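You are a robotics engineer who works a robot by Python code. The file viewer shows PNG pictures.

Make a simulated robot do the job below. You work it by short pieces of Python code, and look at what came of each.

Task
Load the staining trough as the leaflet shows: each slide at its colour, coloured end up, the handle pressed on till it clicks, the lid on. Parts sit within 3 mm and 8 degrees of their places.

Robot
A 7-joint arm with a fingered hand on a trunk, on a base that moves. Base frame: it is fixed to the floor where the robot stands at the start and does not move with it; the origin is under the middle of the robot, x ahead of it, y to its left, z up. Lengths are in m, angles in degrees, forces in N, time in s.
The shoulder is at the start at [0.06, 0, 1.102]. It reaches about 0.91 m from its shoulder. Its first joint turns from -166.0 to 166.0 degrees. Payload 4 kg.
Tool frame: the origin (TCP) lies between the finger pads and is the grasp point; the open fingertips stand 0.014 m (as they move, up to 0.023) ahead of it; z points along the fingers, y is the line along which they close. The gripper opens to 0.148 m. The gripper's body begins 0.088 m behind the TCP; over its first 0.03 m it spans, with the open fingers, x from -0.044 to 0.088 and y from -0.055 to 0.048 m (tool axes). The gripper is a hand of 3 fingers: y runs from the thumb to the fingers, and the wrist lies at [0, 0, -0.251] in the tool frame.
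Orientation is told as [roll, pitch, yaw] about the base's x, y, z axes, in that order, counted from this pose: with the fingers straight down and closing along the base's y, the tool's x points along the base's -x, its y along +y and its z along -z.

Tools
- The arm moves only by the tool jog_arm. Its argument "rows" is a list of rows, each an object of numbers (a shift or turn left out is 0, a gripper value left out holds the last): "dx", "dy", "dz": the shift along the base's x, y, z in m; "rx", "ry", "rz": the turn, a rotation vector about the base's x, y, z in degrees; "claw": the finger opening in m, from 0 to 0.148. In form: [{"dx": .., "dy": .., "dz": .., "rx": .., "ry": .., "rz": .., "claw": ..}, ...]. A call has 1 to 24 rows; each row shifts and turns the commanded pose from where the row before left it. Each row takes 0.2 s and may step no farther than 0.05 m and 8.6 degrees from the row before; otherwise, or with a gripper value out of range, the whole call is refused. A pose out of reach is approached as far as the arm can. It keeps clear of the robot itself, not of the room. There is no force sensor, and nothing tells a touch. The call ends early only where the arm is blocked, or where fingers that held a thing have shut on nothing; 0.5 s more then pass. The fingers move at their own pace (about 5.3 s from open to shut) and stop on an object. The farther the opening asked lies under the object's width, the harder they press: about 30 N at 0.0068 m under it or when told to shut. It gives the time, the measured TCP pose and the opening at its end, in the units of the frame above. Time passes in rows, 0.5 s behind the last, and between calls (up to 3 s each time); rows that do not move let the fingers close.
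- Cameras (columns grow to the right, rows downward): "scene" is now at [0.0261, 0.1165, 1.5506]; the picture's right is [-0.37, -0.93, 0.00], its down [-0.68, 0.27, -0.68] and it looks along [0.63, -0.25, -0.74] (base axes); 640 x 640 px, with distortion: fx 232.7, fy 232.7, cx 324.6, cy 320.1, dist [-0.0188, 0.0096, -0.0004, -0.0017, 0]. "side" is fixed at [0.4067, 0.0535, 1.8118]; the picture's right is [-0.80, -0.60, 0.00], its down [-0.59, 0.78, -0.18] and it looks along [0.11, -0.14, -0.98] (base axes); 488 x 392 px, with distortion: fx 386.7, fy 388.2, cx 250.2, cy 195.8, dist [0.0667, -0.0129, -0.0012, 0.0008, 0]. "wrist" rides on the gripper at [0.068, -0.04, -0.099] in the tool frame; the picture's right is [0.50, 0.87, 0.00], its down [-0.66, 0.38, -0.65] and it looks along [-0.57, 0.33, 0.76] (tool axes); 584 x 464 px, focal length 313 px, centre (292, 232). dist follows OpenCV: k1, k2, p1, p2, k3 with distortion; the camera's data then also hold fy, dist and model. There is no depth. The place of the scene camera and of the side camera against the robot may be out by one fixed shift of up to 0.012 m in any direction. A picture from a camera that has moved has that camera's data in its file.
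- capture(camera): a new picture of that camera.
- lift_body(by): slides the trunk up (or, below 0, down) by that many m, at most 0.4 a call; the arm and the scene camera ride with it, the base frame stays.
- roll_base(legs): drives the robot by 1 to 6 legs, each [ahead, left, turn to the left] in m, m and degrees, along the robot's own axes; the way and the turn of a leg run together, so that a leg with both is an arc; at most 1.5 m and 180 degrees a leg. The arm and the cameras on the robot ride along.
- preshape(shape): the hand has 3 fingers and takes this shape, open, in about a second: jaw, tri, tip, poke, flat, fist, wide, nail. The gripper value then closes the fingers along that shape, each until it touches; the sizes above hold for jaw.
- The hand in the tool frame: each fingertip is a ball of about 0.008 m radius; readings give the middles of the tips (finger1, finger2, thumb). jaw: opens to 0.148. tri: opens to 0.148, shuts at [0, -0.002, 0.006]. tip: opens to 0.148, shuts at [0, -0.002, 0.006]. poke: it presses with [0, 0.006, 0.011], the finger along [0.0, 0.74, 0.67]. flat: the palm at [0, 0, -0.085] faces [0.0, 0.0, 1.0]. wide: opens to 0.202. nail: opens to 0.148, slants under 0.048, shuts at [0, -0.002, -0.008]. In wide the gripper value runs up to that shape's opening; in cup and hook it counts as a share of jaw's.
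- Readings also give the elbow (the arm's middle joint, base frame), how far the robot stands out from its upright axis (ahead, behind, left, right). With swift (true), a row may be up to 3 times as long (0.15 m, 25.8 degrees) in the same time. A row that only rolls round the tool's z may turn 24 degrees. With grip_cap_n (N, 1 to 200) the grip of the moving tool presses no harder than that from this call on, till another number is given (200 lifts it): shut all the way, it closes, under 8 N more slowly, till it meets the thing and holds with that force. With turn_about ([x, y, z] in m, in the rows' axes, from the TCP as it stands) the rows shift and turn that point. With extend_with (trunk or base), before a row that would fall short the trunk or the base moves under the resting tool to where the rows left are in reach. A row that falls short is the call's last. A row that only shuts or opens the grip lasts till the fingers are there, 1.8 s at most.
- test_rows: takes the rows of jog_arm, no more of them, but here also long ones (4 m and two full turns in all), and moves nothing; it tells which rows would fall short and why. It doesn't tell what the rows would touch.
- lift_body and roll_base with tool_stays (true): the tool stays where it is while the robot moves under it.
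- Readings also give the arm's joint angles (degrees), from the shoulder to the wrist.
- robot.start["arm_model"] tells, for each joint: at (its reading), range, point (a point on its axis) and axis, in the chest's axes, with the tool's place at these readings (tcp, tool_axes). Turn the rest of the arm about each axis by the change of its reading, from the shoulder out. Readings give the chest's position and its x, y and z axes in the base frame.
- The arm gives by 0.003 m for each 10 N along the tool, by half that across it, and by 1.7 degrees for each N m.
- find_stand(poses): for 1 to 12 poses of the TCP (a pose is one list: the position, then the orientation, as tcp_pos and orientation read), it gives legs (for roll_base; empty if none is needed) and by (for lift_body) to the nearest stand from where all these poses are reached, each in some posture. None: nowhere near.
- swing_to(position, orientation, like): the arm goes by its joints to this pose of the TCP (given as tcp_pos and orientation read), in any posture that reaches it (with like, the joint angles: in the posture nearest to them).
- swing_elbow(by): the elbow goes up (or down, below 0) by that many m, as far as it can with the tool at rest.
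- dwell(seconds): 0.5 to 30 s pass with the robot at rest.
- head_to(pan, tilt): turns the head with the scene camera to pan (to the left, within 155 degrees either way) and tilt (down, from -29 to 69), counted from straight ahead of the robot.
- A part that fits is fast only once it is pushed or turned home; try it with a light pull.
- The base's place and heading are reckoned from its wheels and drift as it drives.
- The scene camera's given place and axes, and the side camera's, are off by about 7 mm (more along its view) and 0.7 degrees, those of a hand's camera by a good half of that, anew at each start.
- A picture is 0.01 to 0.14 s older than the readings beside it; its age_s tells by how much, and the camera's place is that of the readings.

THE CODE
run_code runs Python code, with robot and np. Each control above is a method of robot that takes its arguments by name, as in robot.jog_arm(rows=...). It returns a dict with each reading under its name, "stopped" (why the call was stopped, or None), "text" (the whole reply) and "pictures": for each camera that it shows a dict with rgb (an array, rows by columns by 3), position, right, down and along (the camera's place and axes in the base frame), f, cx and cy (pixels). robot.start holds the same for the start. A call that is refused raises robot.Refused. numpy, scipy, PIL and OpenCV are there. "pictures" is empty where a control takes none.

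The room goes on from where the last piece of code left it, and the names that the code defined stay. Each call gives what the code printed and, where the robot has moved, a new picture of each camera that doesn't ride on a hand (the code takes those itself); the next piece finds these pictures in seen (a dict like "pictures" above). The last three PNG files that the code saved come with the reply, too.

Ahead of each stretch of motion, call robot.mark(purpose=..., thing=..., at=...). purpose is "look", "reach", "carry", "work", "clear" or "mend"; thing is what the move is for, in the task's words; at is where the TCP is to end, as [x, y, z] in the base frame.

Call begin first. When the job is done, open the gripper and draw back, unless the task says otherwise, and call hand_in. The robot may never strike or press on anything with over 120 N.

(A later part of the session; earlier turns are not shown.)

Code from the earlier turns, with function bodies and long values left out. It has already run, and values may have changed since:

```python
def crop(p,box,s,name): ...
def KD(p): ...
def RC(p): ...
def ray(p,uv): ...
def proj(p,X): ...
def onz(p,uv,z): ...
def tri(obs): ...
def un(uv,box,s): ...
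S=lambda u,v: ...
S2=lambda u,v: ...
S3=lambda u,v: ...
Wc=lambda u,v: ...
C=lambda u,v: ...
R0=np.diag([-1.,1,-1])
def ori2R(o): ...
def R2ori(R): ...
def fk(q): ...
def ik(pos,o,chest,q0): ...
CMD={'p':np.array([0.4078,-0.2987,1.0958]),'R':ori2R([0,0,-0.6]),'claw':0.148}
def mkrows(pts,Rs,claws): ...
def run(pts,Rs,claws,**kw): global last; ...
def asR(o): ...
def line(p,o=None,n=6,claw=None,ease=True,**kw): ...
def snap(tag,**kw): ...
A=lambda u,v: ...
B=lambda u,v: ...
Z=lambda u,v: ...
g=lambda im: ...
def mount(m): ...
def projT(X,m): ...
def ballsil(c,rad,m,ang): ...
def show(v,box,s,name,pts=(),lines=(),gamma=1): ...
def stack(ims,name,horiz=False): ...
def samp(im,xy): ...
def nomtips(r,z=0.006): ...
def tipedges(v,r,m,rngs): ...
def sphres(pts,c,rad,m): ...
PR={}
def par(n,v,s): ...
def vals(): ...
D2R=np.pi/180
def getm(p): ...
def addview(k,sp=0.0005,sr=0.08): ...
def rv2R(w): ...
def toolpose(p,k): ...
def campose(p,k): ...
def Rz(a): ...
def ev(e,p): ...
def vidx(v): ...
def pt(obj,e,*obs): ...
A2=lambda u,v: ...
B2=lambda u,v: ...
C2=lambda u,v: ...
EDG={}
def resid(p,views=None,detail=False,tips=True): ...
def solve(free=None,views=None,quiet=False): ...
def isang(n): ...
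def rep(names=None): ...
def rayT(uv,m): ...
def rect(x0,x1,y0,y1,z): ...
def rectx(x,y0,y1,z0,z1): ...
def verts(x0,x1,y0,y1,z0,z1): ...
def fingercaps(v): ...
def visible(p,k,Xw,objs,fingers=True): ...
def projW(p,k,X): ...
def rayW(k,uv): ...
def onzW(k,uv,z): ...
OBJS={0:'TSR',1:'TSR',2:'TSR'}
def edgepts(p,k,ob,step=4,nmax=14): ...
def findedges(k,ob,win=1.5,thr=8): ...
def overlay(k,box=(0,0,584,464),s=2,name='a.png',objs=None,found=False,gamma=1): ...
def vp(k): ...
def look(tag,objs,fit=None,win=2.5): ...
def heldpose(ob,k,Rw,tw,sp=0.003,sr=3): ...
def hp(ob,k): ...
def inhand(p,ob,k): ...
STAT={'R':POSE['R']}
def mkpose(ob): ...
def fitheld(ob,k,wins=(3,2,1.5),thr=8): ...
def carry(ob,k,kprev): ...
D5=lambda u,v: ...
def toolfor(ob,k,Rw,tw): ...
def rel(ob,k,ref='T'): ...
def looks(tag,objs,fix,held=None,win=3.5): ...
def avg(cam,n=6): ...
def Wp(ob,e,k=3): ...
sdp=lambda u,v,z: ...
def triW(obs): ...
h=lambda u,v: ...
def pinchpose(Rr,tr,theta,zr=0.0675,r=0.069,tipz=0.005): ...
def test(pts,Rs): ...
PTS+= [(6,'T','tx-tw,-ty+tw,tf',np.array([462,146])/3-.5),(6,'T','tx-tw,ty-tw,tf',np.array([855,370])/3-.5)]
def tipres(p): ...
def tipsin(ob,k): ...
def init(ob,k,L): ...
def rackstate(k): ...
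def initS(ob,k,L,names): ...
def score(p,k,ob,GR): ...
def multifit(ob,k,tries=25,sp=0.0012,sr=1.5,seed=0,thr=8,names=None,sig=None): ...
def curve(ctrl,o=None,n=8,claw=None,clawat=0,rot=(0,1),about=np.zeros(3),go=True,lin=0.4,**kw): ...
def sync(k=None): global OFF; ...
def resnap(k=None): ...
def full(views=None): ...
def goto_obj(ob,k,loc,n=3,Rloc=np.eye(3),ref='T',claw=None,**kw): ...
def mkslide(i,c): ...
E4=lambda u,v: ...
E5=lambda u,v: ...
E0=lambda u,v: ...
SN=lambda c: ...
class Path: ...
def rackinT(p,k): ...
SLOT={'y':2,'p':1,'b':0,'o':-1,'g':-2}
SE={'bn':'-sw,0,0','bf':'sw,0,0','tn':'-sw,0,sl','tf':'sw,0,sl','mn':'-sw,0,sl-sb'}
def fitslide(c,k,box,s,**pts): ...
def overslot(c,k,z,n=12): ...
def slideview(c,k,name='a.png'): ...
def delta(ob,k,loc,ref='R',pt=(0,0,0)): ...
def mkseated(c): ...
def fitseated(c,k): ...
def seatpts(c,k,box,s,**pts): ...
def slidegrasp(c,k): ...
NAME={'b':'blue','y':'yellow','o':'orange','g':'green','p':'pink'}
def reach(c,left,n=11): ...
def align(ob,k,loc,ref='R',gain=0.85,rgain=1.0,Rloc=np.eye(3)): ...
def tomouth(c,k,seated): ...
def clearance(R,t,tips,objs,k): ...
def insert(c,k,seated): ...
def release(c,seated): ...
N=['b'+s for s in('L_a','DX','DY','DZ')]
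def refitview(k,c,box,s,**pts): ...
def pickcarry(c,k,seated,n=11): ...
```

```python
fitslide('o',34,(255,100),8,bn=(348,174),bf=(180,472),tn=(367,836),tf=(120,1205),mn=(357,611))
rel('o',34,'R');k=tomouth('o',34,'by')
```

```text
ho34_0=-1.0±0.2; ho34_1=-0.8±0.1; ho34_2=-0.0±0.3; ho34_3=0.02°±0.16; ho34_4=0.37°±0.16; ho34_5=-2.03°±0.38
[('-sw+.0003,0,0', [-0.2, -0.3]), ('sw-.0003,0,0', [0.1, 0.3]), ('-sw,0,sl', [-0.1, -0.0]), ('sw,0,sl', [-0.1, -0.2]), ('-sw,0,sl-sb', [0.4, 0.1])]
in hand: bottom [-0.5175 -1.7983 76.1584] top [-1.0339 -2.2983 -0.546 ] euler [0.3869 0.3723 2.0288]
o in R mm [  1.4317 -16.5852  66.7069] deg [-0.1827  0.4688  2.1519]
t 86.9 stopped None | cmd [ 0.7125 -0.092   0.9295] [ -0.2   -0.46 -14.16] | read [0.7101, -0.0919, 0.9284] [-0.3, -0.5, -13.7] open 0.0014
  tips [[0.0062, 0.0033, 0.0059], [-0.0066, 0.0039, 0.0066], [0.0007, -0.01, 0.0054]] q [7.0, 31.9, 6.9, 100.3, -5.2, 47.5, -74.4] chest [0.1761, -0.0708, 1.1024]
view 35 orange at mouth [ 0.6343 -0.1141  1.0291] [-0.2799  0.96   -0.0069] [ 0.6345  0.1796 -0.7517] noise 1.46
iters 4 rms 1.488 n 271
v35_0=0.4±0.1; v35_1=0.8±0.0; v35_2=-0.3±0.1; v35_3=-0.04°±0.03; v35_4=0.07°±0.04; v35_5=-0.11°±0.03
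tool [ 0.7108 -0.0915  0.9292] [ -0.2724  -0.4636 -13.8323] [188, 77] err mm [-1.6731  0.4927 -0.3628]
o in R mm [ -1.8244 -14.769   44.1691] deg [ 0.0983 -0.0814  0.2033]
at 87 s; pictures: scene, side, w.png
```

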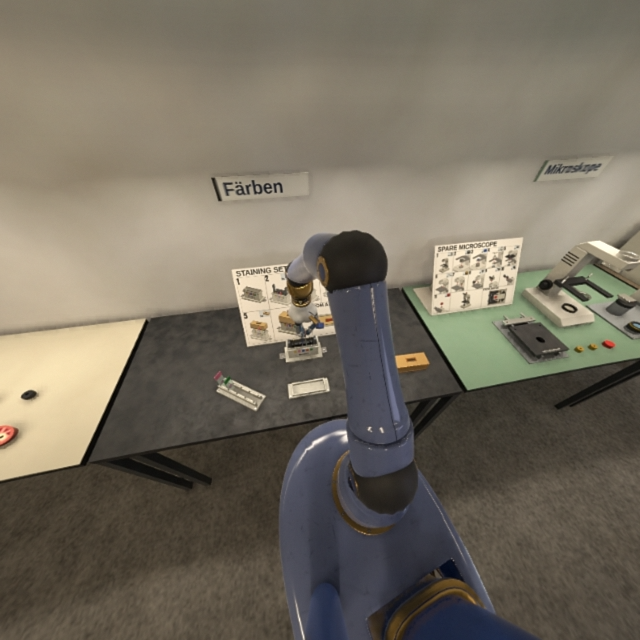

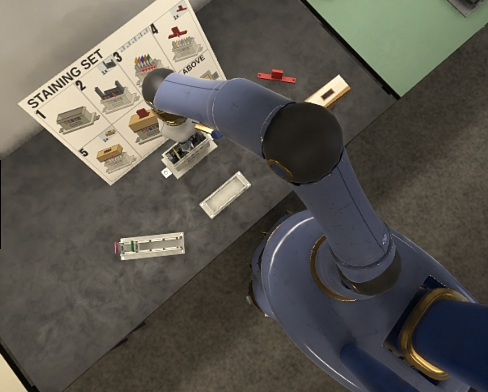

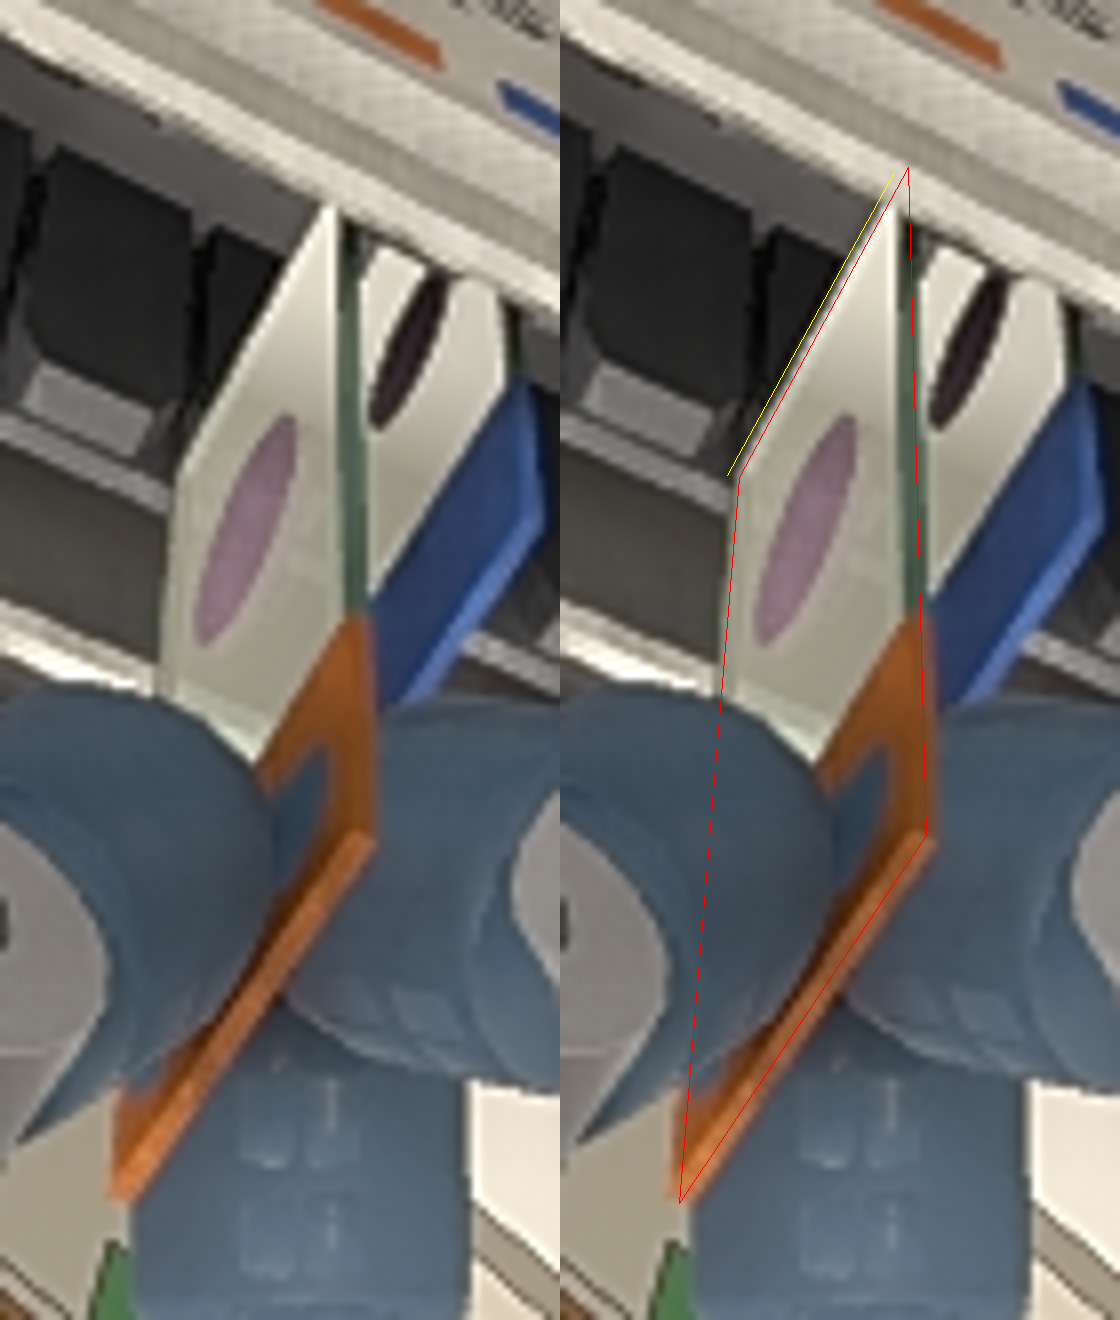

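```python
d=delta('o',35,[0,-PR['pitch'][0],0.0425]);d[:2]*=0.6
Path().steps([d]).go()
k=looks('orange centred','TRbyo','TR','o',win=2.5);rel('o',k,'R');slideview('o',k,'w.png')
```

```text
t 87.5 stopped None | cmd [ 0.7136 -0.0923  0.9279] [ -0.2   -0.46 -14.16] | read [0.7129, -0.0918, 0.9273] [-0.3, -0.5, -13.7] open 0.0014
  tips [[0.0062, 0.0033, 0.0059], [-0.0066, 0.0039, 0.0066], [0.0007, -0.01, 0.0054]] q [7.0, 32.3, 6.9, 100.0, -5.2, 47.4, -74.4] chest [0.176, -0.0708, 1.1024]
view 36 orange centred [ 0.6352 -0.1133  1.0259] [-0.2789  0.9603 -0.0068] [ 0.6351  0.1791 -0.7514] noise 3.21
iters 3 rms 1.481 n 276
v36_0=0.1±0.1; v36_1=-0.0±0.0; v36_2=-0.3±0.1; v36_3=-0.04°±0.03; v36_4=0.14°±0.04; v36_5=-0.05°±0.03
tool [ 0.7124 -0.0918  0.9271] [ -0.2826  -0.4126 -13.8026] [189, 81] err mm [-1.1739  0.4336 -0.7704]
o in R mm [ -0.2961 -14.8181  42.0918] deg [ 0.0898 -0.0301  0.2329]
at 88 s; pictures: scene, side, w.png
```

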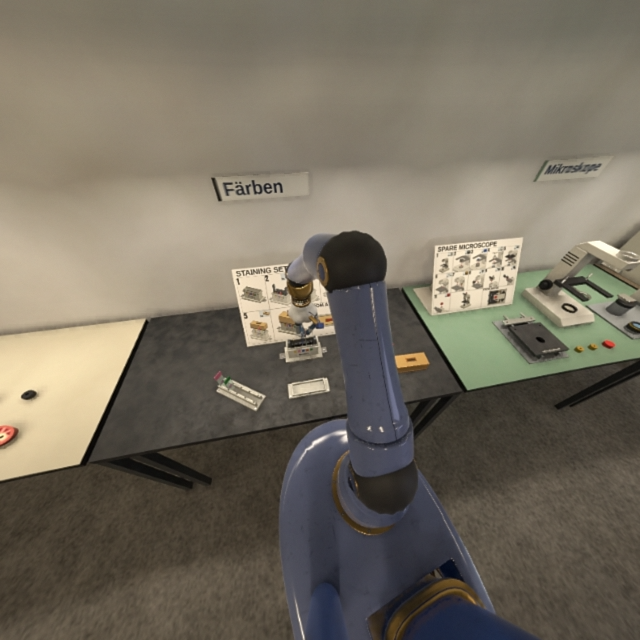

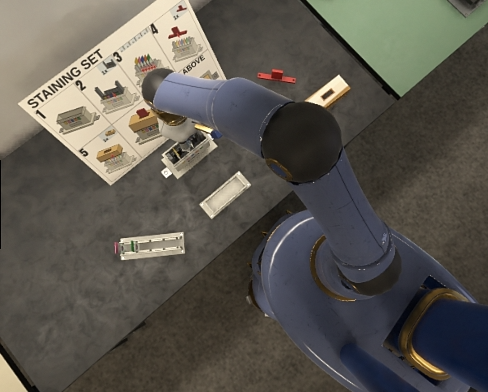

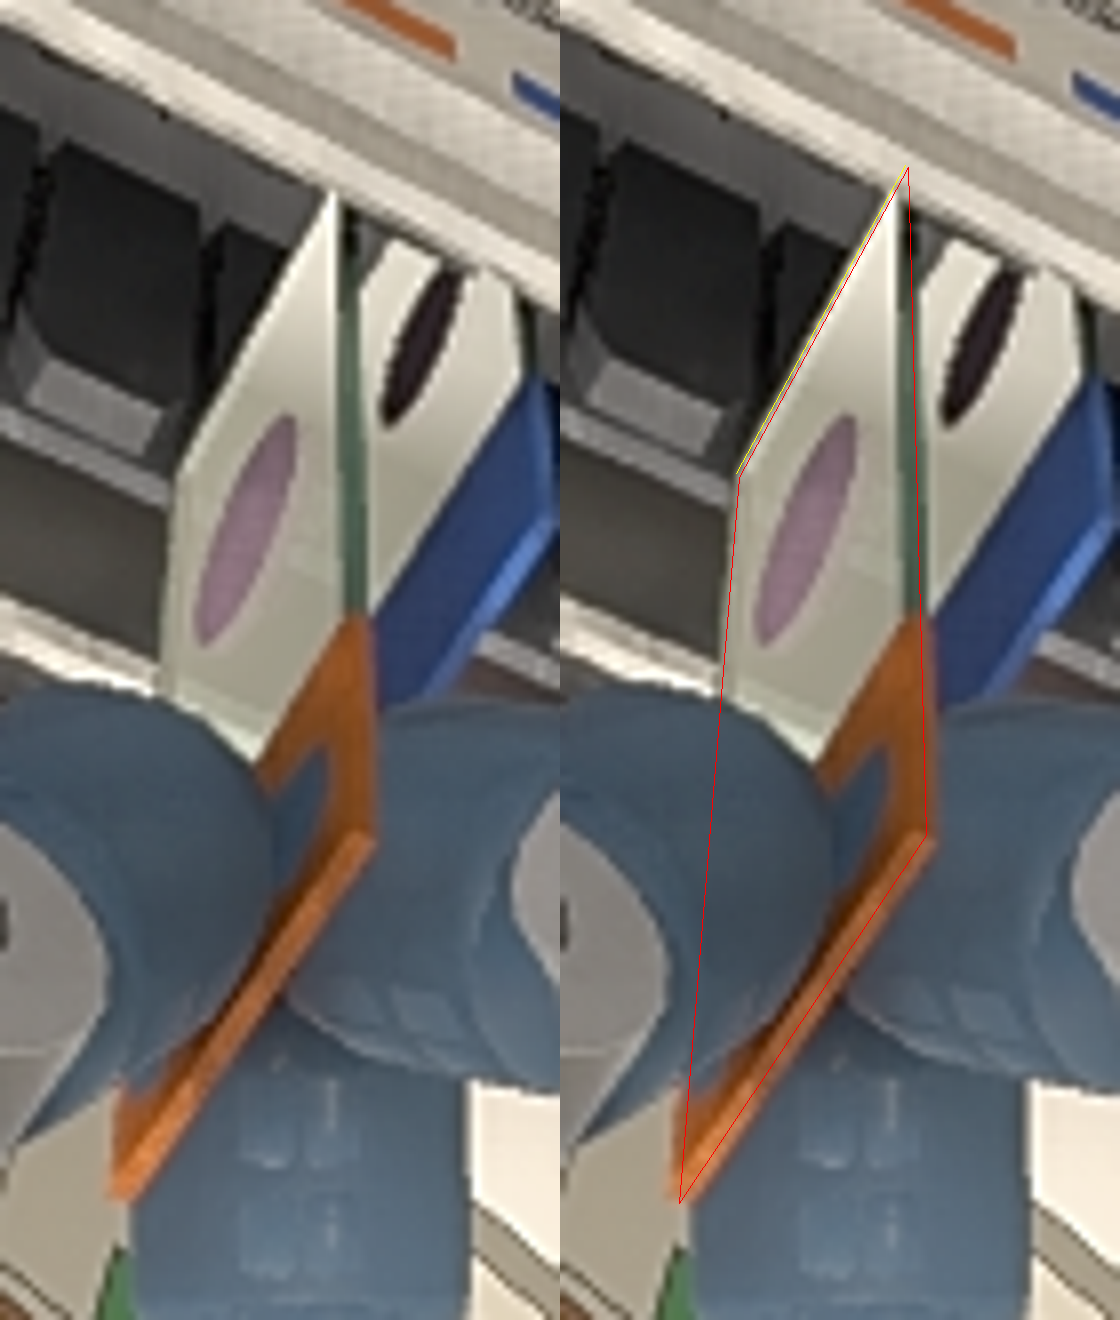

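```python
k=insert('o',36,'by')
```

```text
down 0.025191834848196547
t 89.4 stopped None | cmd [ 0.7138 -0.0924  0.9027] [ -0.2   -0.46 -14.16] | read [0.7129, -0.0922, 0.9029] [-0.3, -0.6, -13.7] open 0.0014
  tips [[0.0062, 0.0033, 0.0059], [-0.0066, 0.0039, 0.0066], [0.0007, -0.01, 0.0054]] q [5.3, 34.8, 4.7, 100.6, -4.1, 44.2, -75.2] chest [0.176, -0.0708, 1.1024]
view 37 orange in slot [ 0.6369 -0.114   1.0014] [-0.2778  0.9607 -0.0053] [ 0.6355  0.1796 -0.7509] noise 1.27
iters 3 rms 1.512 n 270
v37_0=0.2±0.1; v37_1=0.8±0.0; v37_2=0.8±0.1; v37_3=-0.07°±0.02; v37_4=0.15°±0.04; v37_5=-0.02°±0.03
tool [ 0.7134 -0.0916  0.9038] [ -0.2685  -0.4534 -13.8064] [182, 82] err mm [-0.3856  0.7755  1.124 ]
o in R mm [  0.6657 -14.3666  18.7946] deg [ 0.1025 -0.0713  0.2292]
at 89 s; pictures: scene, side, w.png
```

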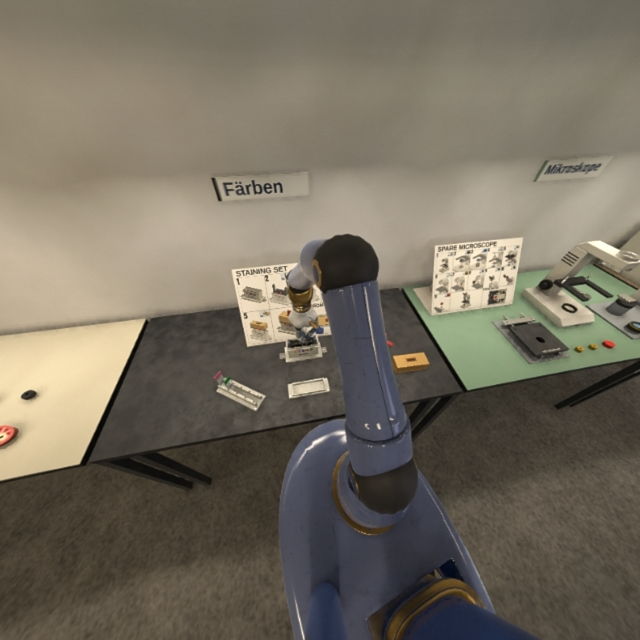

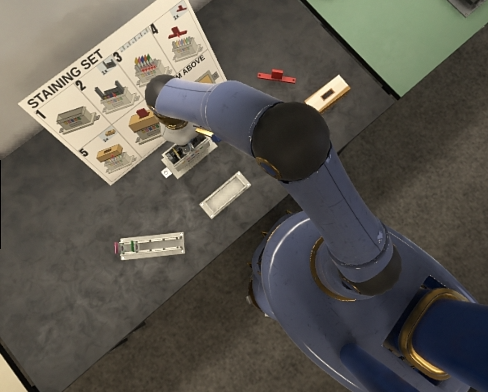

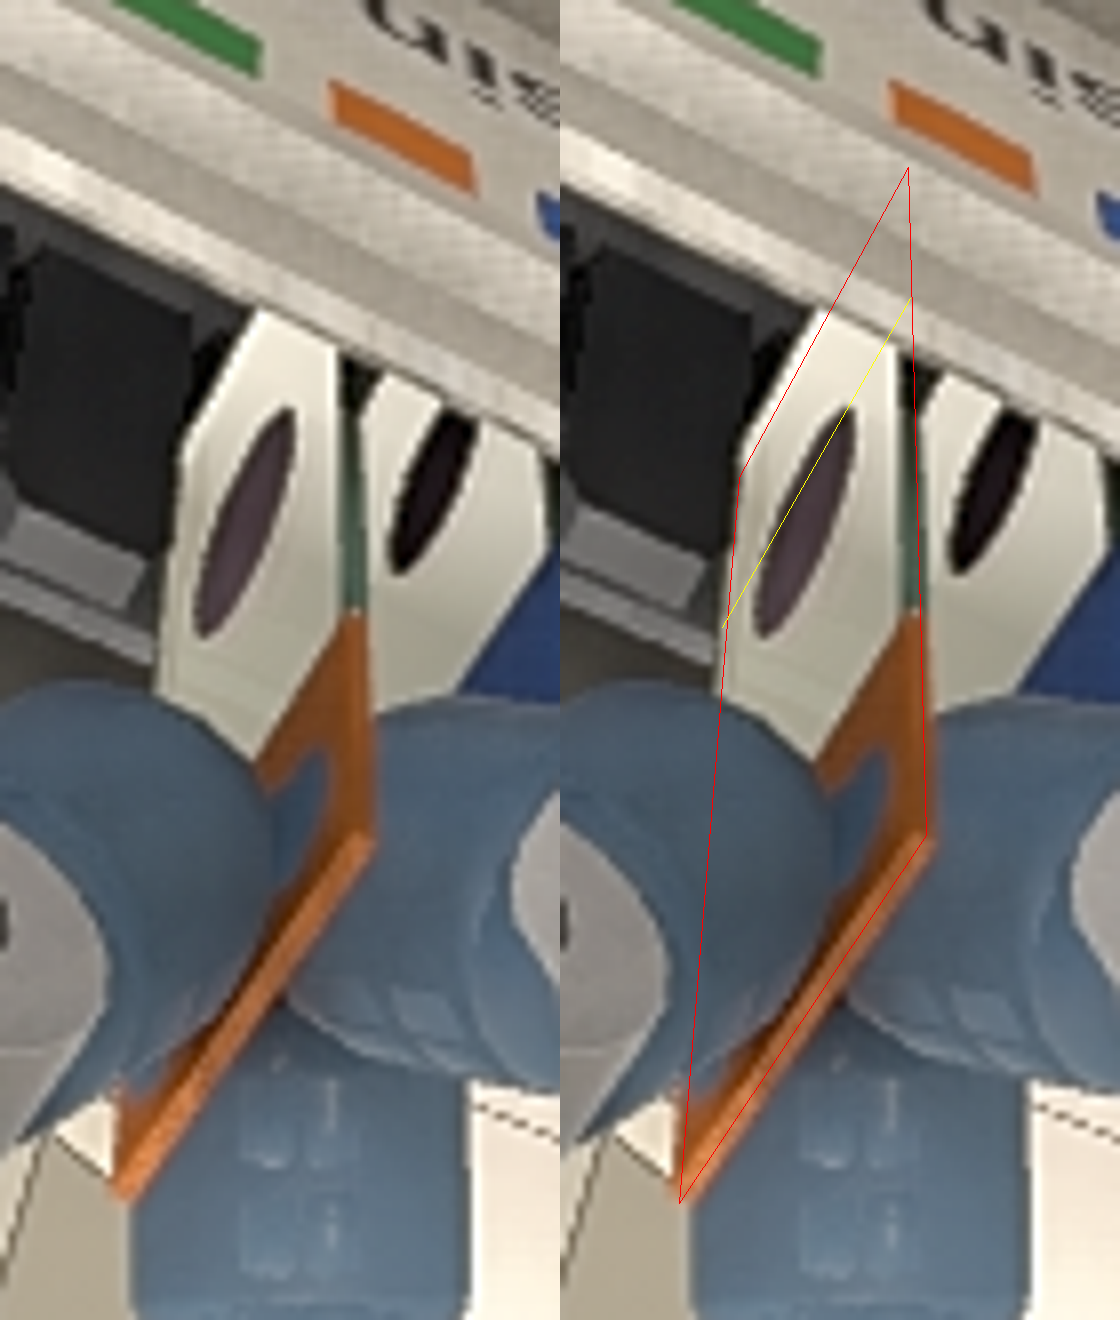

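```python
def release(c,seated):
    robot.mark(purpose='clear',thing=NAME[c]+' slide',at=(CMD['p']+[0,0,0.026]).tolist())
    Path().hold(1,0.013).steps([[0,0,.004],[0,0,.012]]).steps([[0,0,.009],[0,0,.014]],claw=0.023).go()
    mkseated(c);PR[c+'DZ'][0]=0.001;k=looks(NAME[c]+' seated','TR'+seated+c,'T',win=2.5)
    overlay(k,(180,60,460,270),4,'w.png');return k
k=release('o','by')
```

```text
t 91.5 stopped None | cmd [ 0.7138 -0.0924  0.9287] [ -0.2   -0.46 -14.16] | read [0.714, -0.0905, 0.9292] [-0.3, -0.6, -13.7] open 0.0218
  tips [[0.0165, 0.0098, 0.006], [-0.016, 0.0096, 0.0056], [-0.0002, -0.0203, 0.0058]] q [5.5, 32.2, 5.1, 99.8, -3.9, 47.6, -75.3] chest [0.1759, -0.0708, 1.1023]
view 38 orange seated [ 0.6356 -0.113   1.0269] [-0.2784  0.9605 -0.0064] [ 0.6359  0.1794 -0.7506] noise 1.44
iters 2 rms 1.072 n 186
v38_0=-0.1±0.1; v38_1=-0.2±0.1; v38_2=-0.2±0.1; v38_3=0.01°±0.03; v38_4=0.01°±0.04; v38_5=-0.06°±0.03
tool [ 0.713  -0.0912  0.9286] [ -0.1778  -0.5933 -13.8281] [180] err mm [-0.7903  1.1403 -0.0148]
at 92 s; pictures: scene, side, w.png
```

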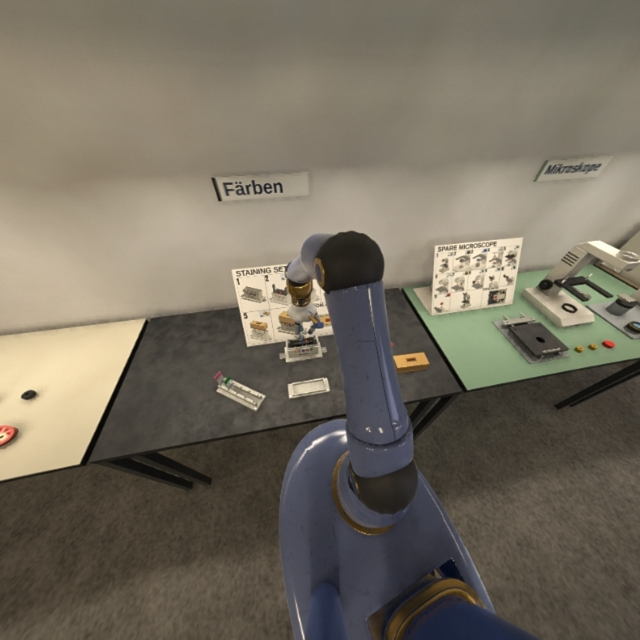

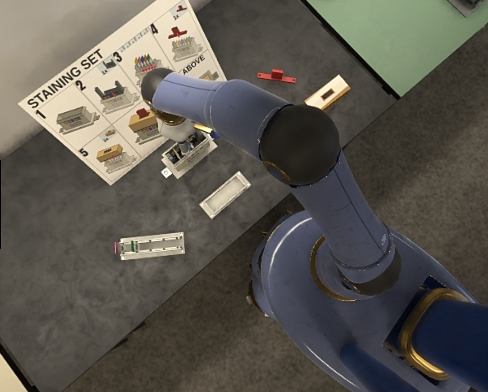

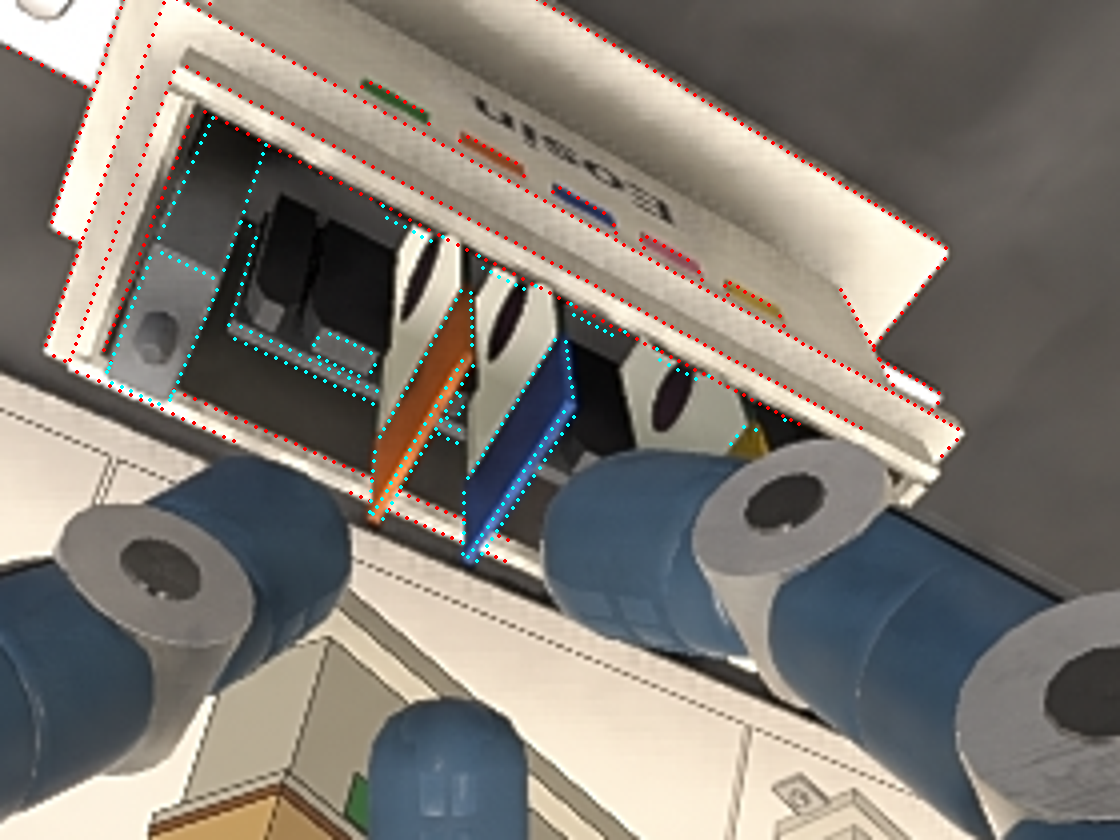

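```python
seatpts('o',38,(180,60),4,tn=(469,358),tf=(373,523),mn=(467,286))
def reach(c,left,n=11):
    G,RG=slidegrasp(c,20);G=G+[0.0004,-0.0002,-0.0005]
    robot.mark(purpose='reach',thing=NAME[c]+' slide',at=G.tolist())
    Path().curve([CMD['p']+[-0.01,0.015,0.025],G+[0,0,0.075],G+[0,0,0.026]],RG,n=n,lin=0.25).steps([[0,0,-.009],[0,0,-.017],[0,0,-.023],[0,0,-.026]]).go()
    k=looks('at '+NAME[c],'TSKR'+left,'TSK'+left,win=3);tipsin(c,k)
    overlay(k,(200,90,400,290),5,'w.png');return k
k=reach('g','gp',n=13)
```

```text
oL_a=-0.05°±0.34; oDX=0.6±0.4; oDY=-0.1±0.4; oDZ=0.4±0.9
t 95.4 stopped None | cmd [0.6645 0.1958 0.881 ] [  0.     0.   -47.27] | read [0.6644, 0.1964, 0.8803] [-0.3, -0.4, -47.1] open 0.022
  tips [[0.0165, 0.0098, 0.006], [-0.016, 0.0096, 0.0056], [-0.0002, -0.0203, 0.0058]] q [-31.7, 41.2, 1.7, 93.2, -2.1, 45.9, -9.0] chest [0.1761, -0.0707, 1.1024]
view 39 at green [0.5884 0.2199 0.98  ] [ 0.2946  0.9556 -0.0074] [ 0.6243 -0.1983 -0.7556] noise 3.5
iters 2 rms 0.948 n 114
v39_0=-0.9±0.1; v39_1=0.5±0.0; v39_2=-0.0±0.1; v39_3=0.07°±0.04; v39_4=0.07°±0.05; v39_5=-0.07°±0.03
tool [0.6632 0.1967 0.8807] [ -0.3188  -0.2347 -47.1828] [0, 0, 30, 44, 34] err mm [-1.3702  0.8435 -0.2663]
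tips in g [[-17.6, 12.5, 70.0], [14.9, 12.4, 70.5], [-0.9, -17.5, 71.2]]
at 95 s; pictures: scene, side, w.png
```

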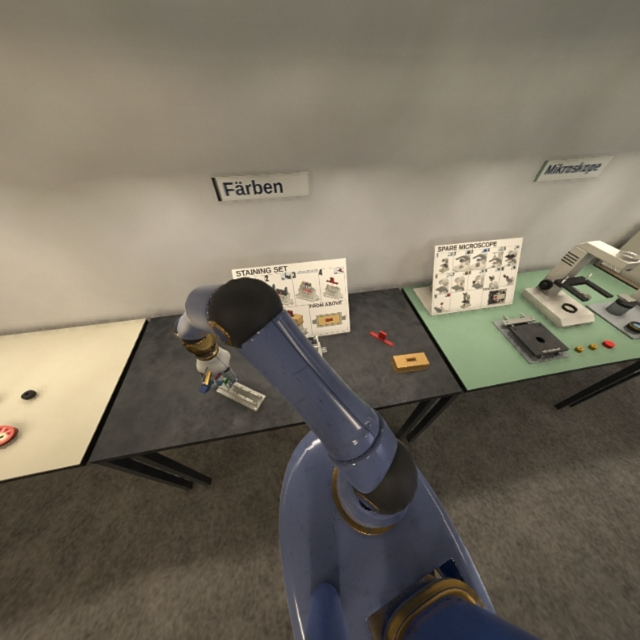

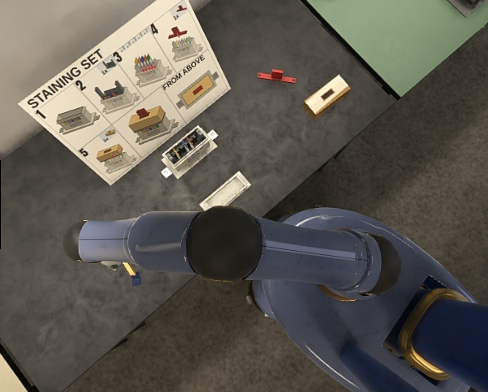

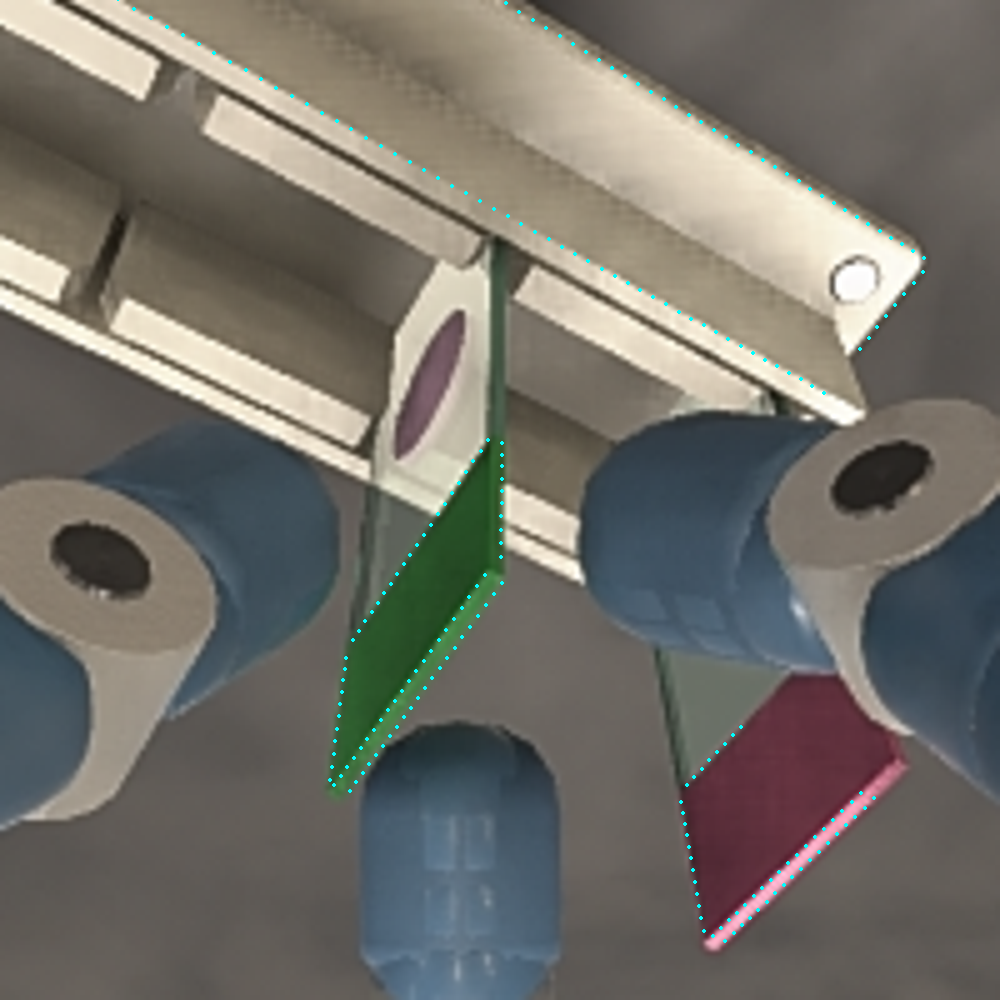

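```python
k=pickcarry('g',39,'byo',n=14)
```

```text
top in hand [-0.0011 -0.0015 -0.0002] 0.0
t 96.7 stopped None | cmd [0.6645 0.1958 0.881 ] [  0.     0.   -47.27] | read [0.6645, 0.1964, 0.8804] [-0.3, -0.4, -47.1] open 0.0019
  tips [[0.0069, 0.0047, 0.0048], [-0.0057, 0.0045, 0.0057], [-0.0001, -0.0085, 0.0062]] q [-31.7, 41.2, 1.7, 93.2, -2.1, 45.9, -9.0] chest [0.176, -0.0707, 1.1023]
t 101.3 stopped None | cmd [ 0.7099 -0.108   0.952 ] [ -0.4    0.   -12.01] | read [0.7092, -0.1073, 0.9511] [-0.8, -0.1, -12.0] open 0.0014
  tips [[0.0068, 0.0045, 0.006], [-0.0057, 0.0045, 0.0057], [-0.0001, -0.0085, 0.0062]] q [5.3, 29.9, 2.7, 98.8, -2.7, 51.4, -79.9] chest [0.176, -0.0708, 1.1022]
view 40 green over slot [ 0.6344 -0.1311  1.0509] [-0.3089  0.951  -0.0116] [ 0.6199  0.1921 -0.7608] noise 3.22
iters 3 rms 1.483 n 260
v40_0=0.3±0.1; v40_1=0.8±0.1; v40_2=0.4±0.1; v40_3=-0.16°±0.03; v40_4=0.22°±0.04; v40_5=-0.04°±0.03
tool [ 0.7094 -0.1069  0.9517] [ -0.9915   0.1316 -12.0447] [180, 74] err mm [-0.4435  1.113  -0.3075]
g in R mm [ -0.089  -30.2702  66.3909] deg [-0.5915  0.1316 -0.0361]
at 101 s; pictures: scene, side, w.png
```

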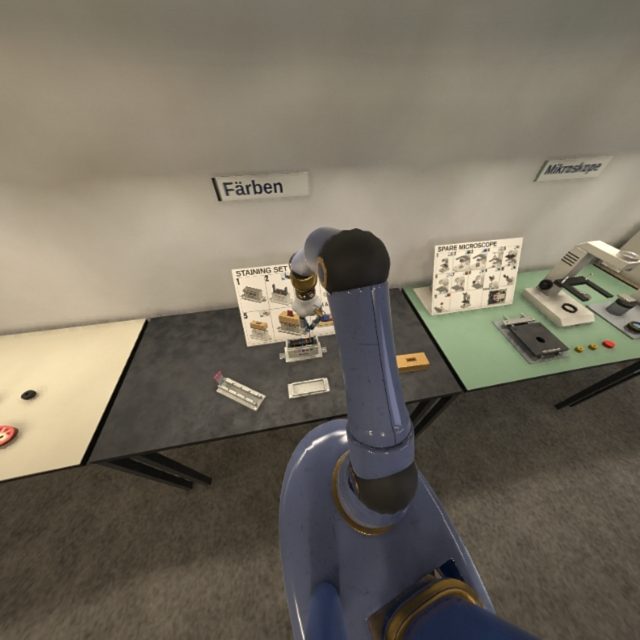

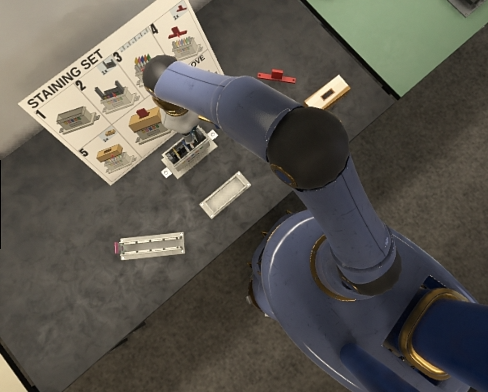

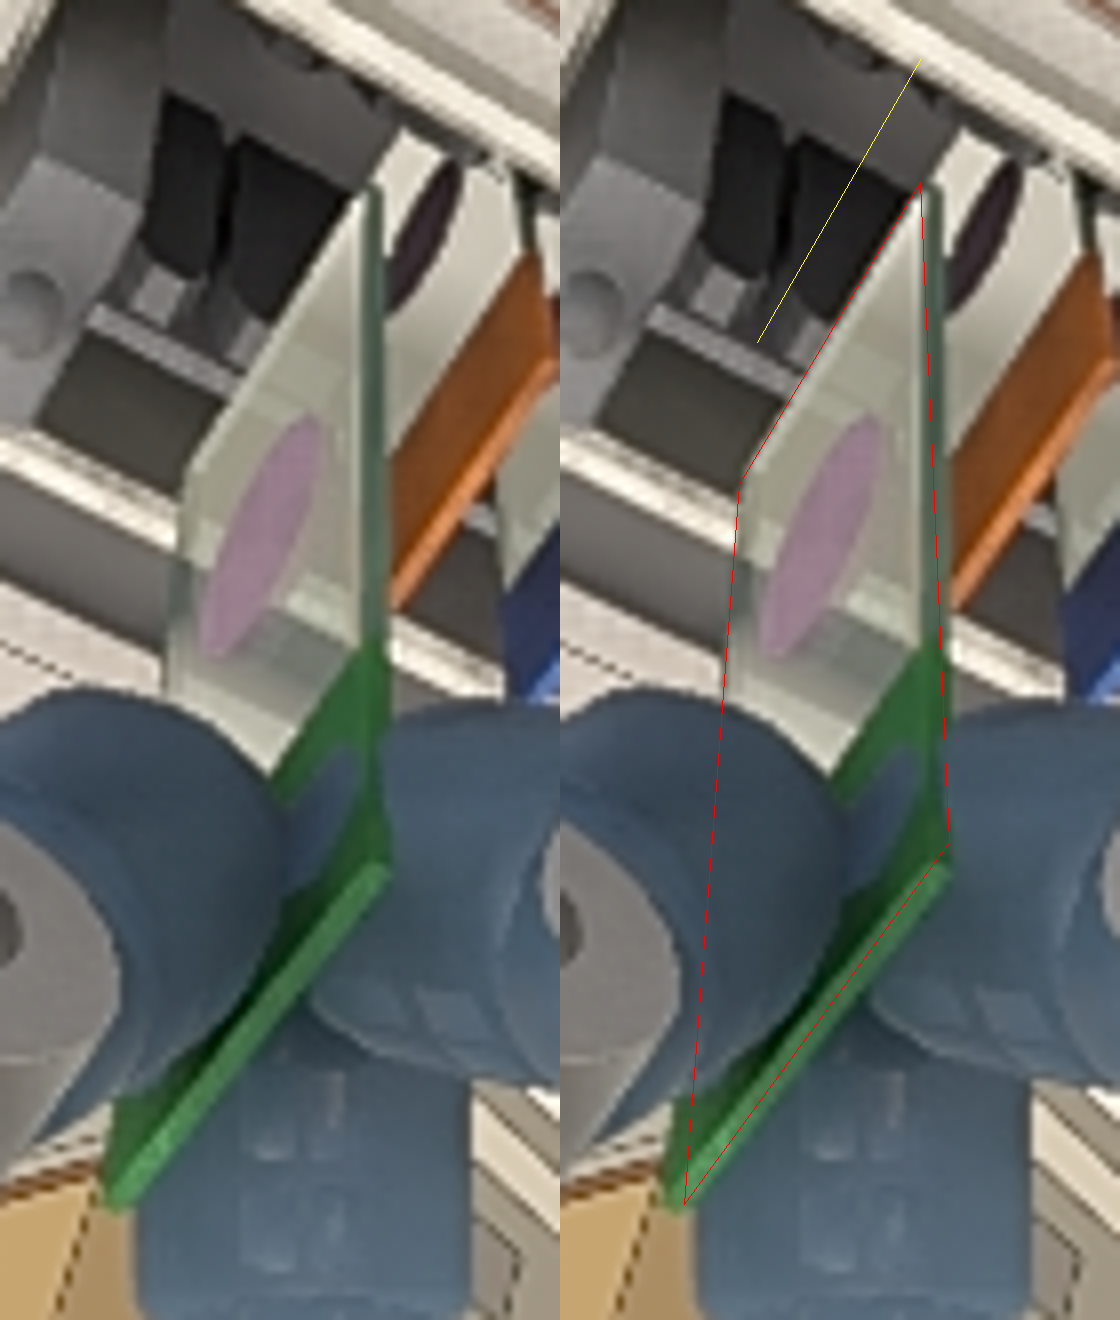

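```python
fitslide('g',40,(255,100),8,bn=(372,187),bf=(187,472),tn=(381,870),tf=(112,1212),mn=(375,638))
EM=np.array([-0.0008,0.0007,-0.0005])
def tomouth(c,k,seated):
    G,RG=align(c,k,[0,SLOT[c]*PR['pitch'][0],0.044],gain=1);e=toolpose(vals(),k)[1]-CMD['p'];line(G+0.7*(e-EM),RG,n=4)
    k=looks(NAME[c]+' at mouth','TR'+seated+c,'TR',c,win=2.5);rel(c,k,'R');slideview(c,k,'w.png');return k
rel('g',40,'R');k=tomouth('g',40,'byo')
```

```text
hg40_0=-1.3±0.2; hg40_1=0.1±0.1; hg40_2=-0.0±0.3; hg40_3=-0.25°±0.16; hg40_4=1.40°±0.17; hg40_5=1.00°±0.39
[('-sw+.0003,0,0', [-0.2, -0.3]), ('sw-.0003,0,0', [0.1, 0.2]), ('-sw,0,sl', [-0.1, -0.2]), ('sw,0,sl', [-0.2, 0.1]), ('-sw,0,sl-sb', [0.4, 0.2])]
in hand: bottom [-0.4994 -0.555  76.4856] top [-2.3573 -1.4475 -0.1944] euler [ 0.6426  1.3992 -0.9921]
g in R mm [ -0.717  -29.8605  66.3779] deg [-0.3514  1.5134 -1.0523]
t 102.3 stopped None | cmd [ 0.7087 -0.1079  0.9297] [ -0.08  -1.52 -10.97] | read [0.7084, -0.1063, 0.9302] [-0.2, -1.6, -10.6] open 0.0014
  tips [[0.0068, 0.0045, 0.006], [-0.0057, 0.0045, 0.0057], [-0.0001, -0.0085, 0.0062]] q [5.8, 30.8, 3.2, 101.8, -2.8, 45.8, -81.2] chest [0.1759, -0.0708, 1.1022]
view 41 green at mouth [ 0.6309 -0.1318  1.0272] [-0.3311  0.9435 -0.0175] [ 0.6376  0.2101 -0.7412] noise 8.37
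iters 3 rms 1.354 n 239
v41_0=0.4±0.1; v41_1=-0.0±0.0; v41_2=0.1±0.1; v41_3=-0.26°±0.03; v41_4=0.06°±0.04; v41_5=-0.02°±0.03
tool [ 0.7085 -0.1064  0.9302] [ -0.4723  -1.6012 -10.6354] [186, 47] err mm [-0.2238  1.4669  0.5146]
g in R mm [  0.6125 -28.8109  44.9617] deg [ 0.1982 -0.2099  0.3699]
at 102 s; pictures: scene, side, w.png
```

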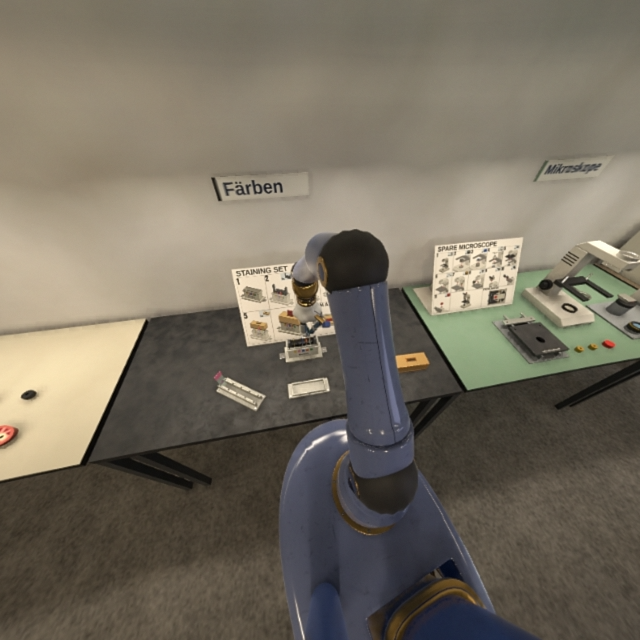

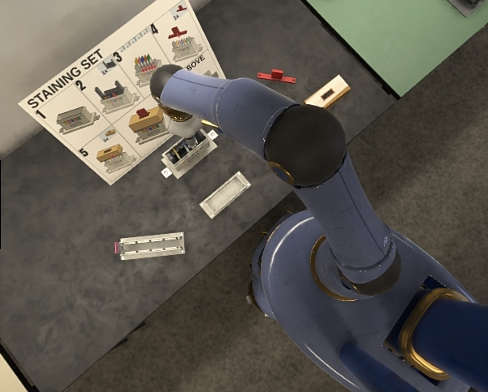

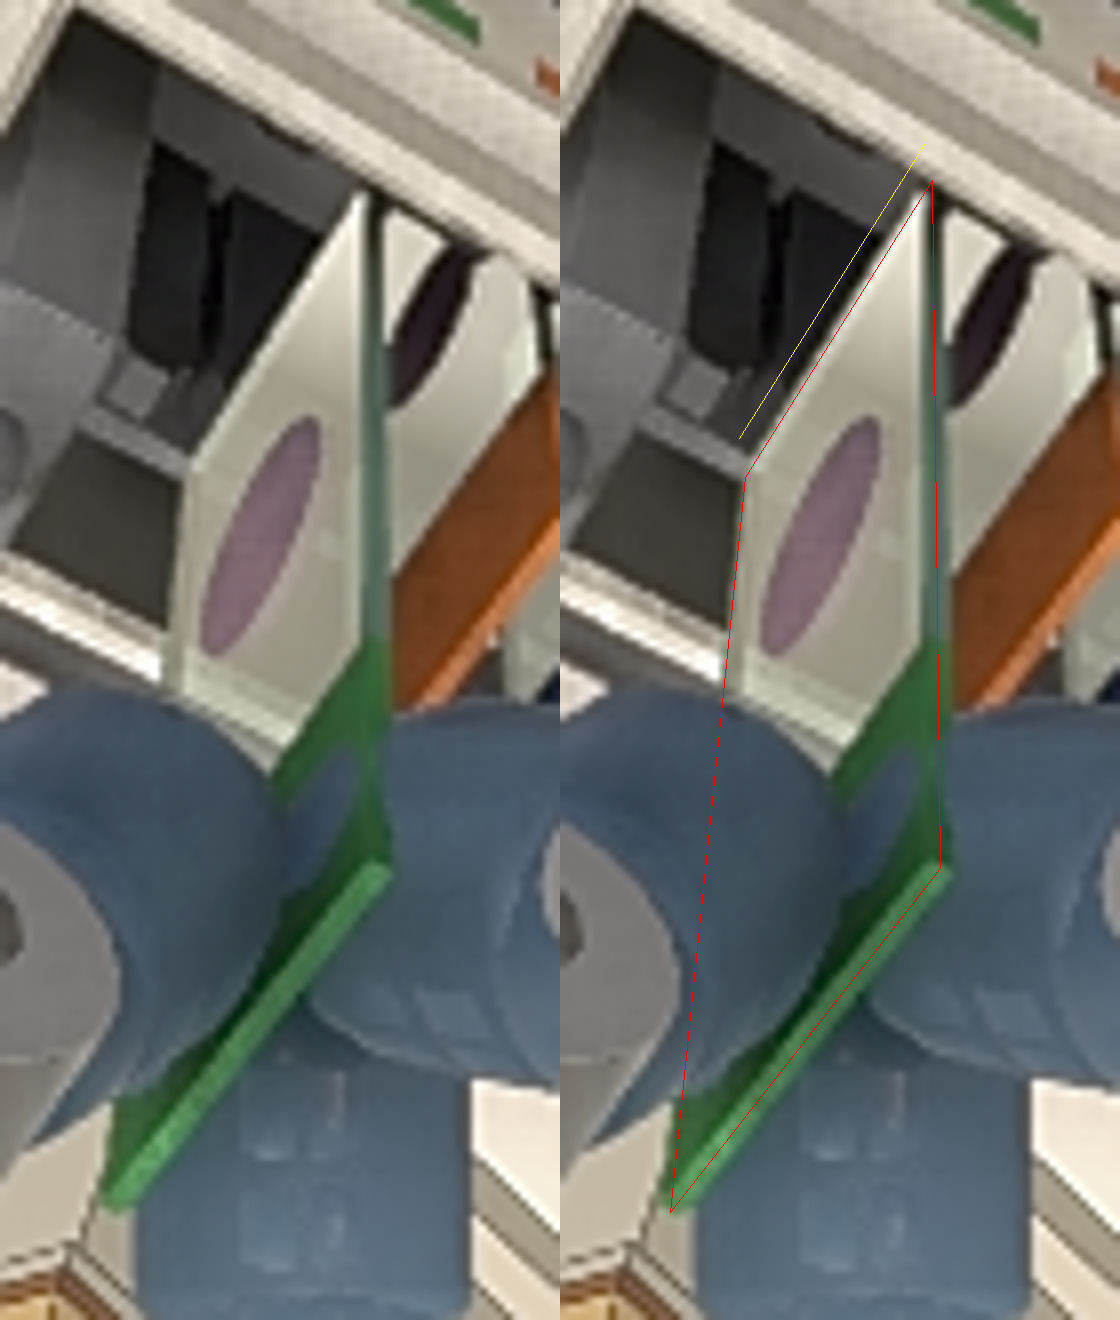

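```python
k=insert('g',41,'byo')
```

```text
down 0.020561694220398618
t 103.9 stopped None | cmd [ 0.7082 -0.1085  0.9092] [ -0.08  -1.52 -10.97] | read [0.7095, -0.1092, 0.9092] [-0.2, -1.6, -10.6] open 0.0014
  tips [[0.0068, 0.0045, 0.006], [-0.0057, 0.0045, 0.0057], [-0.0001, -0.0085, 0.0062]] q [6.0, 32.9, 3.1, 102.5, -3.1, 42.9, -81.1] chest [0.176, -0.0708, 1.1022]
view 42 green in slot [ 0.631  -0.1342  1.0074] [-0.332   0.9431 -0.0175] [ 0.6374  0.2106 -0.7413] noise 2.2
iters 3 rms 1.394 n 231
v42_0=0.1±0.1; v42_1=0.7±0.0; v42_2=0.1±0.1; v42_3=-0.23°±0.02; v42_4=-0.01°±0.04; v42_5=-0.05°±0.03
tool [ 0.7089 -0.1084  0.9098] [ -0.4303  -1.6652 -10.6442] [180, 45] err mm [0.6836 0.1023 0.6791]
g in R mm [  1.4391 -30.6048  24.5666] deg [ 0.2413 -0.2732  0.3621]
at 104 s; pictures: scene, side, w.png
```

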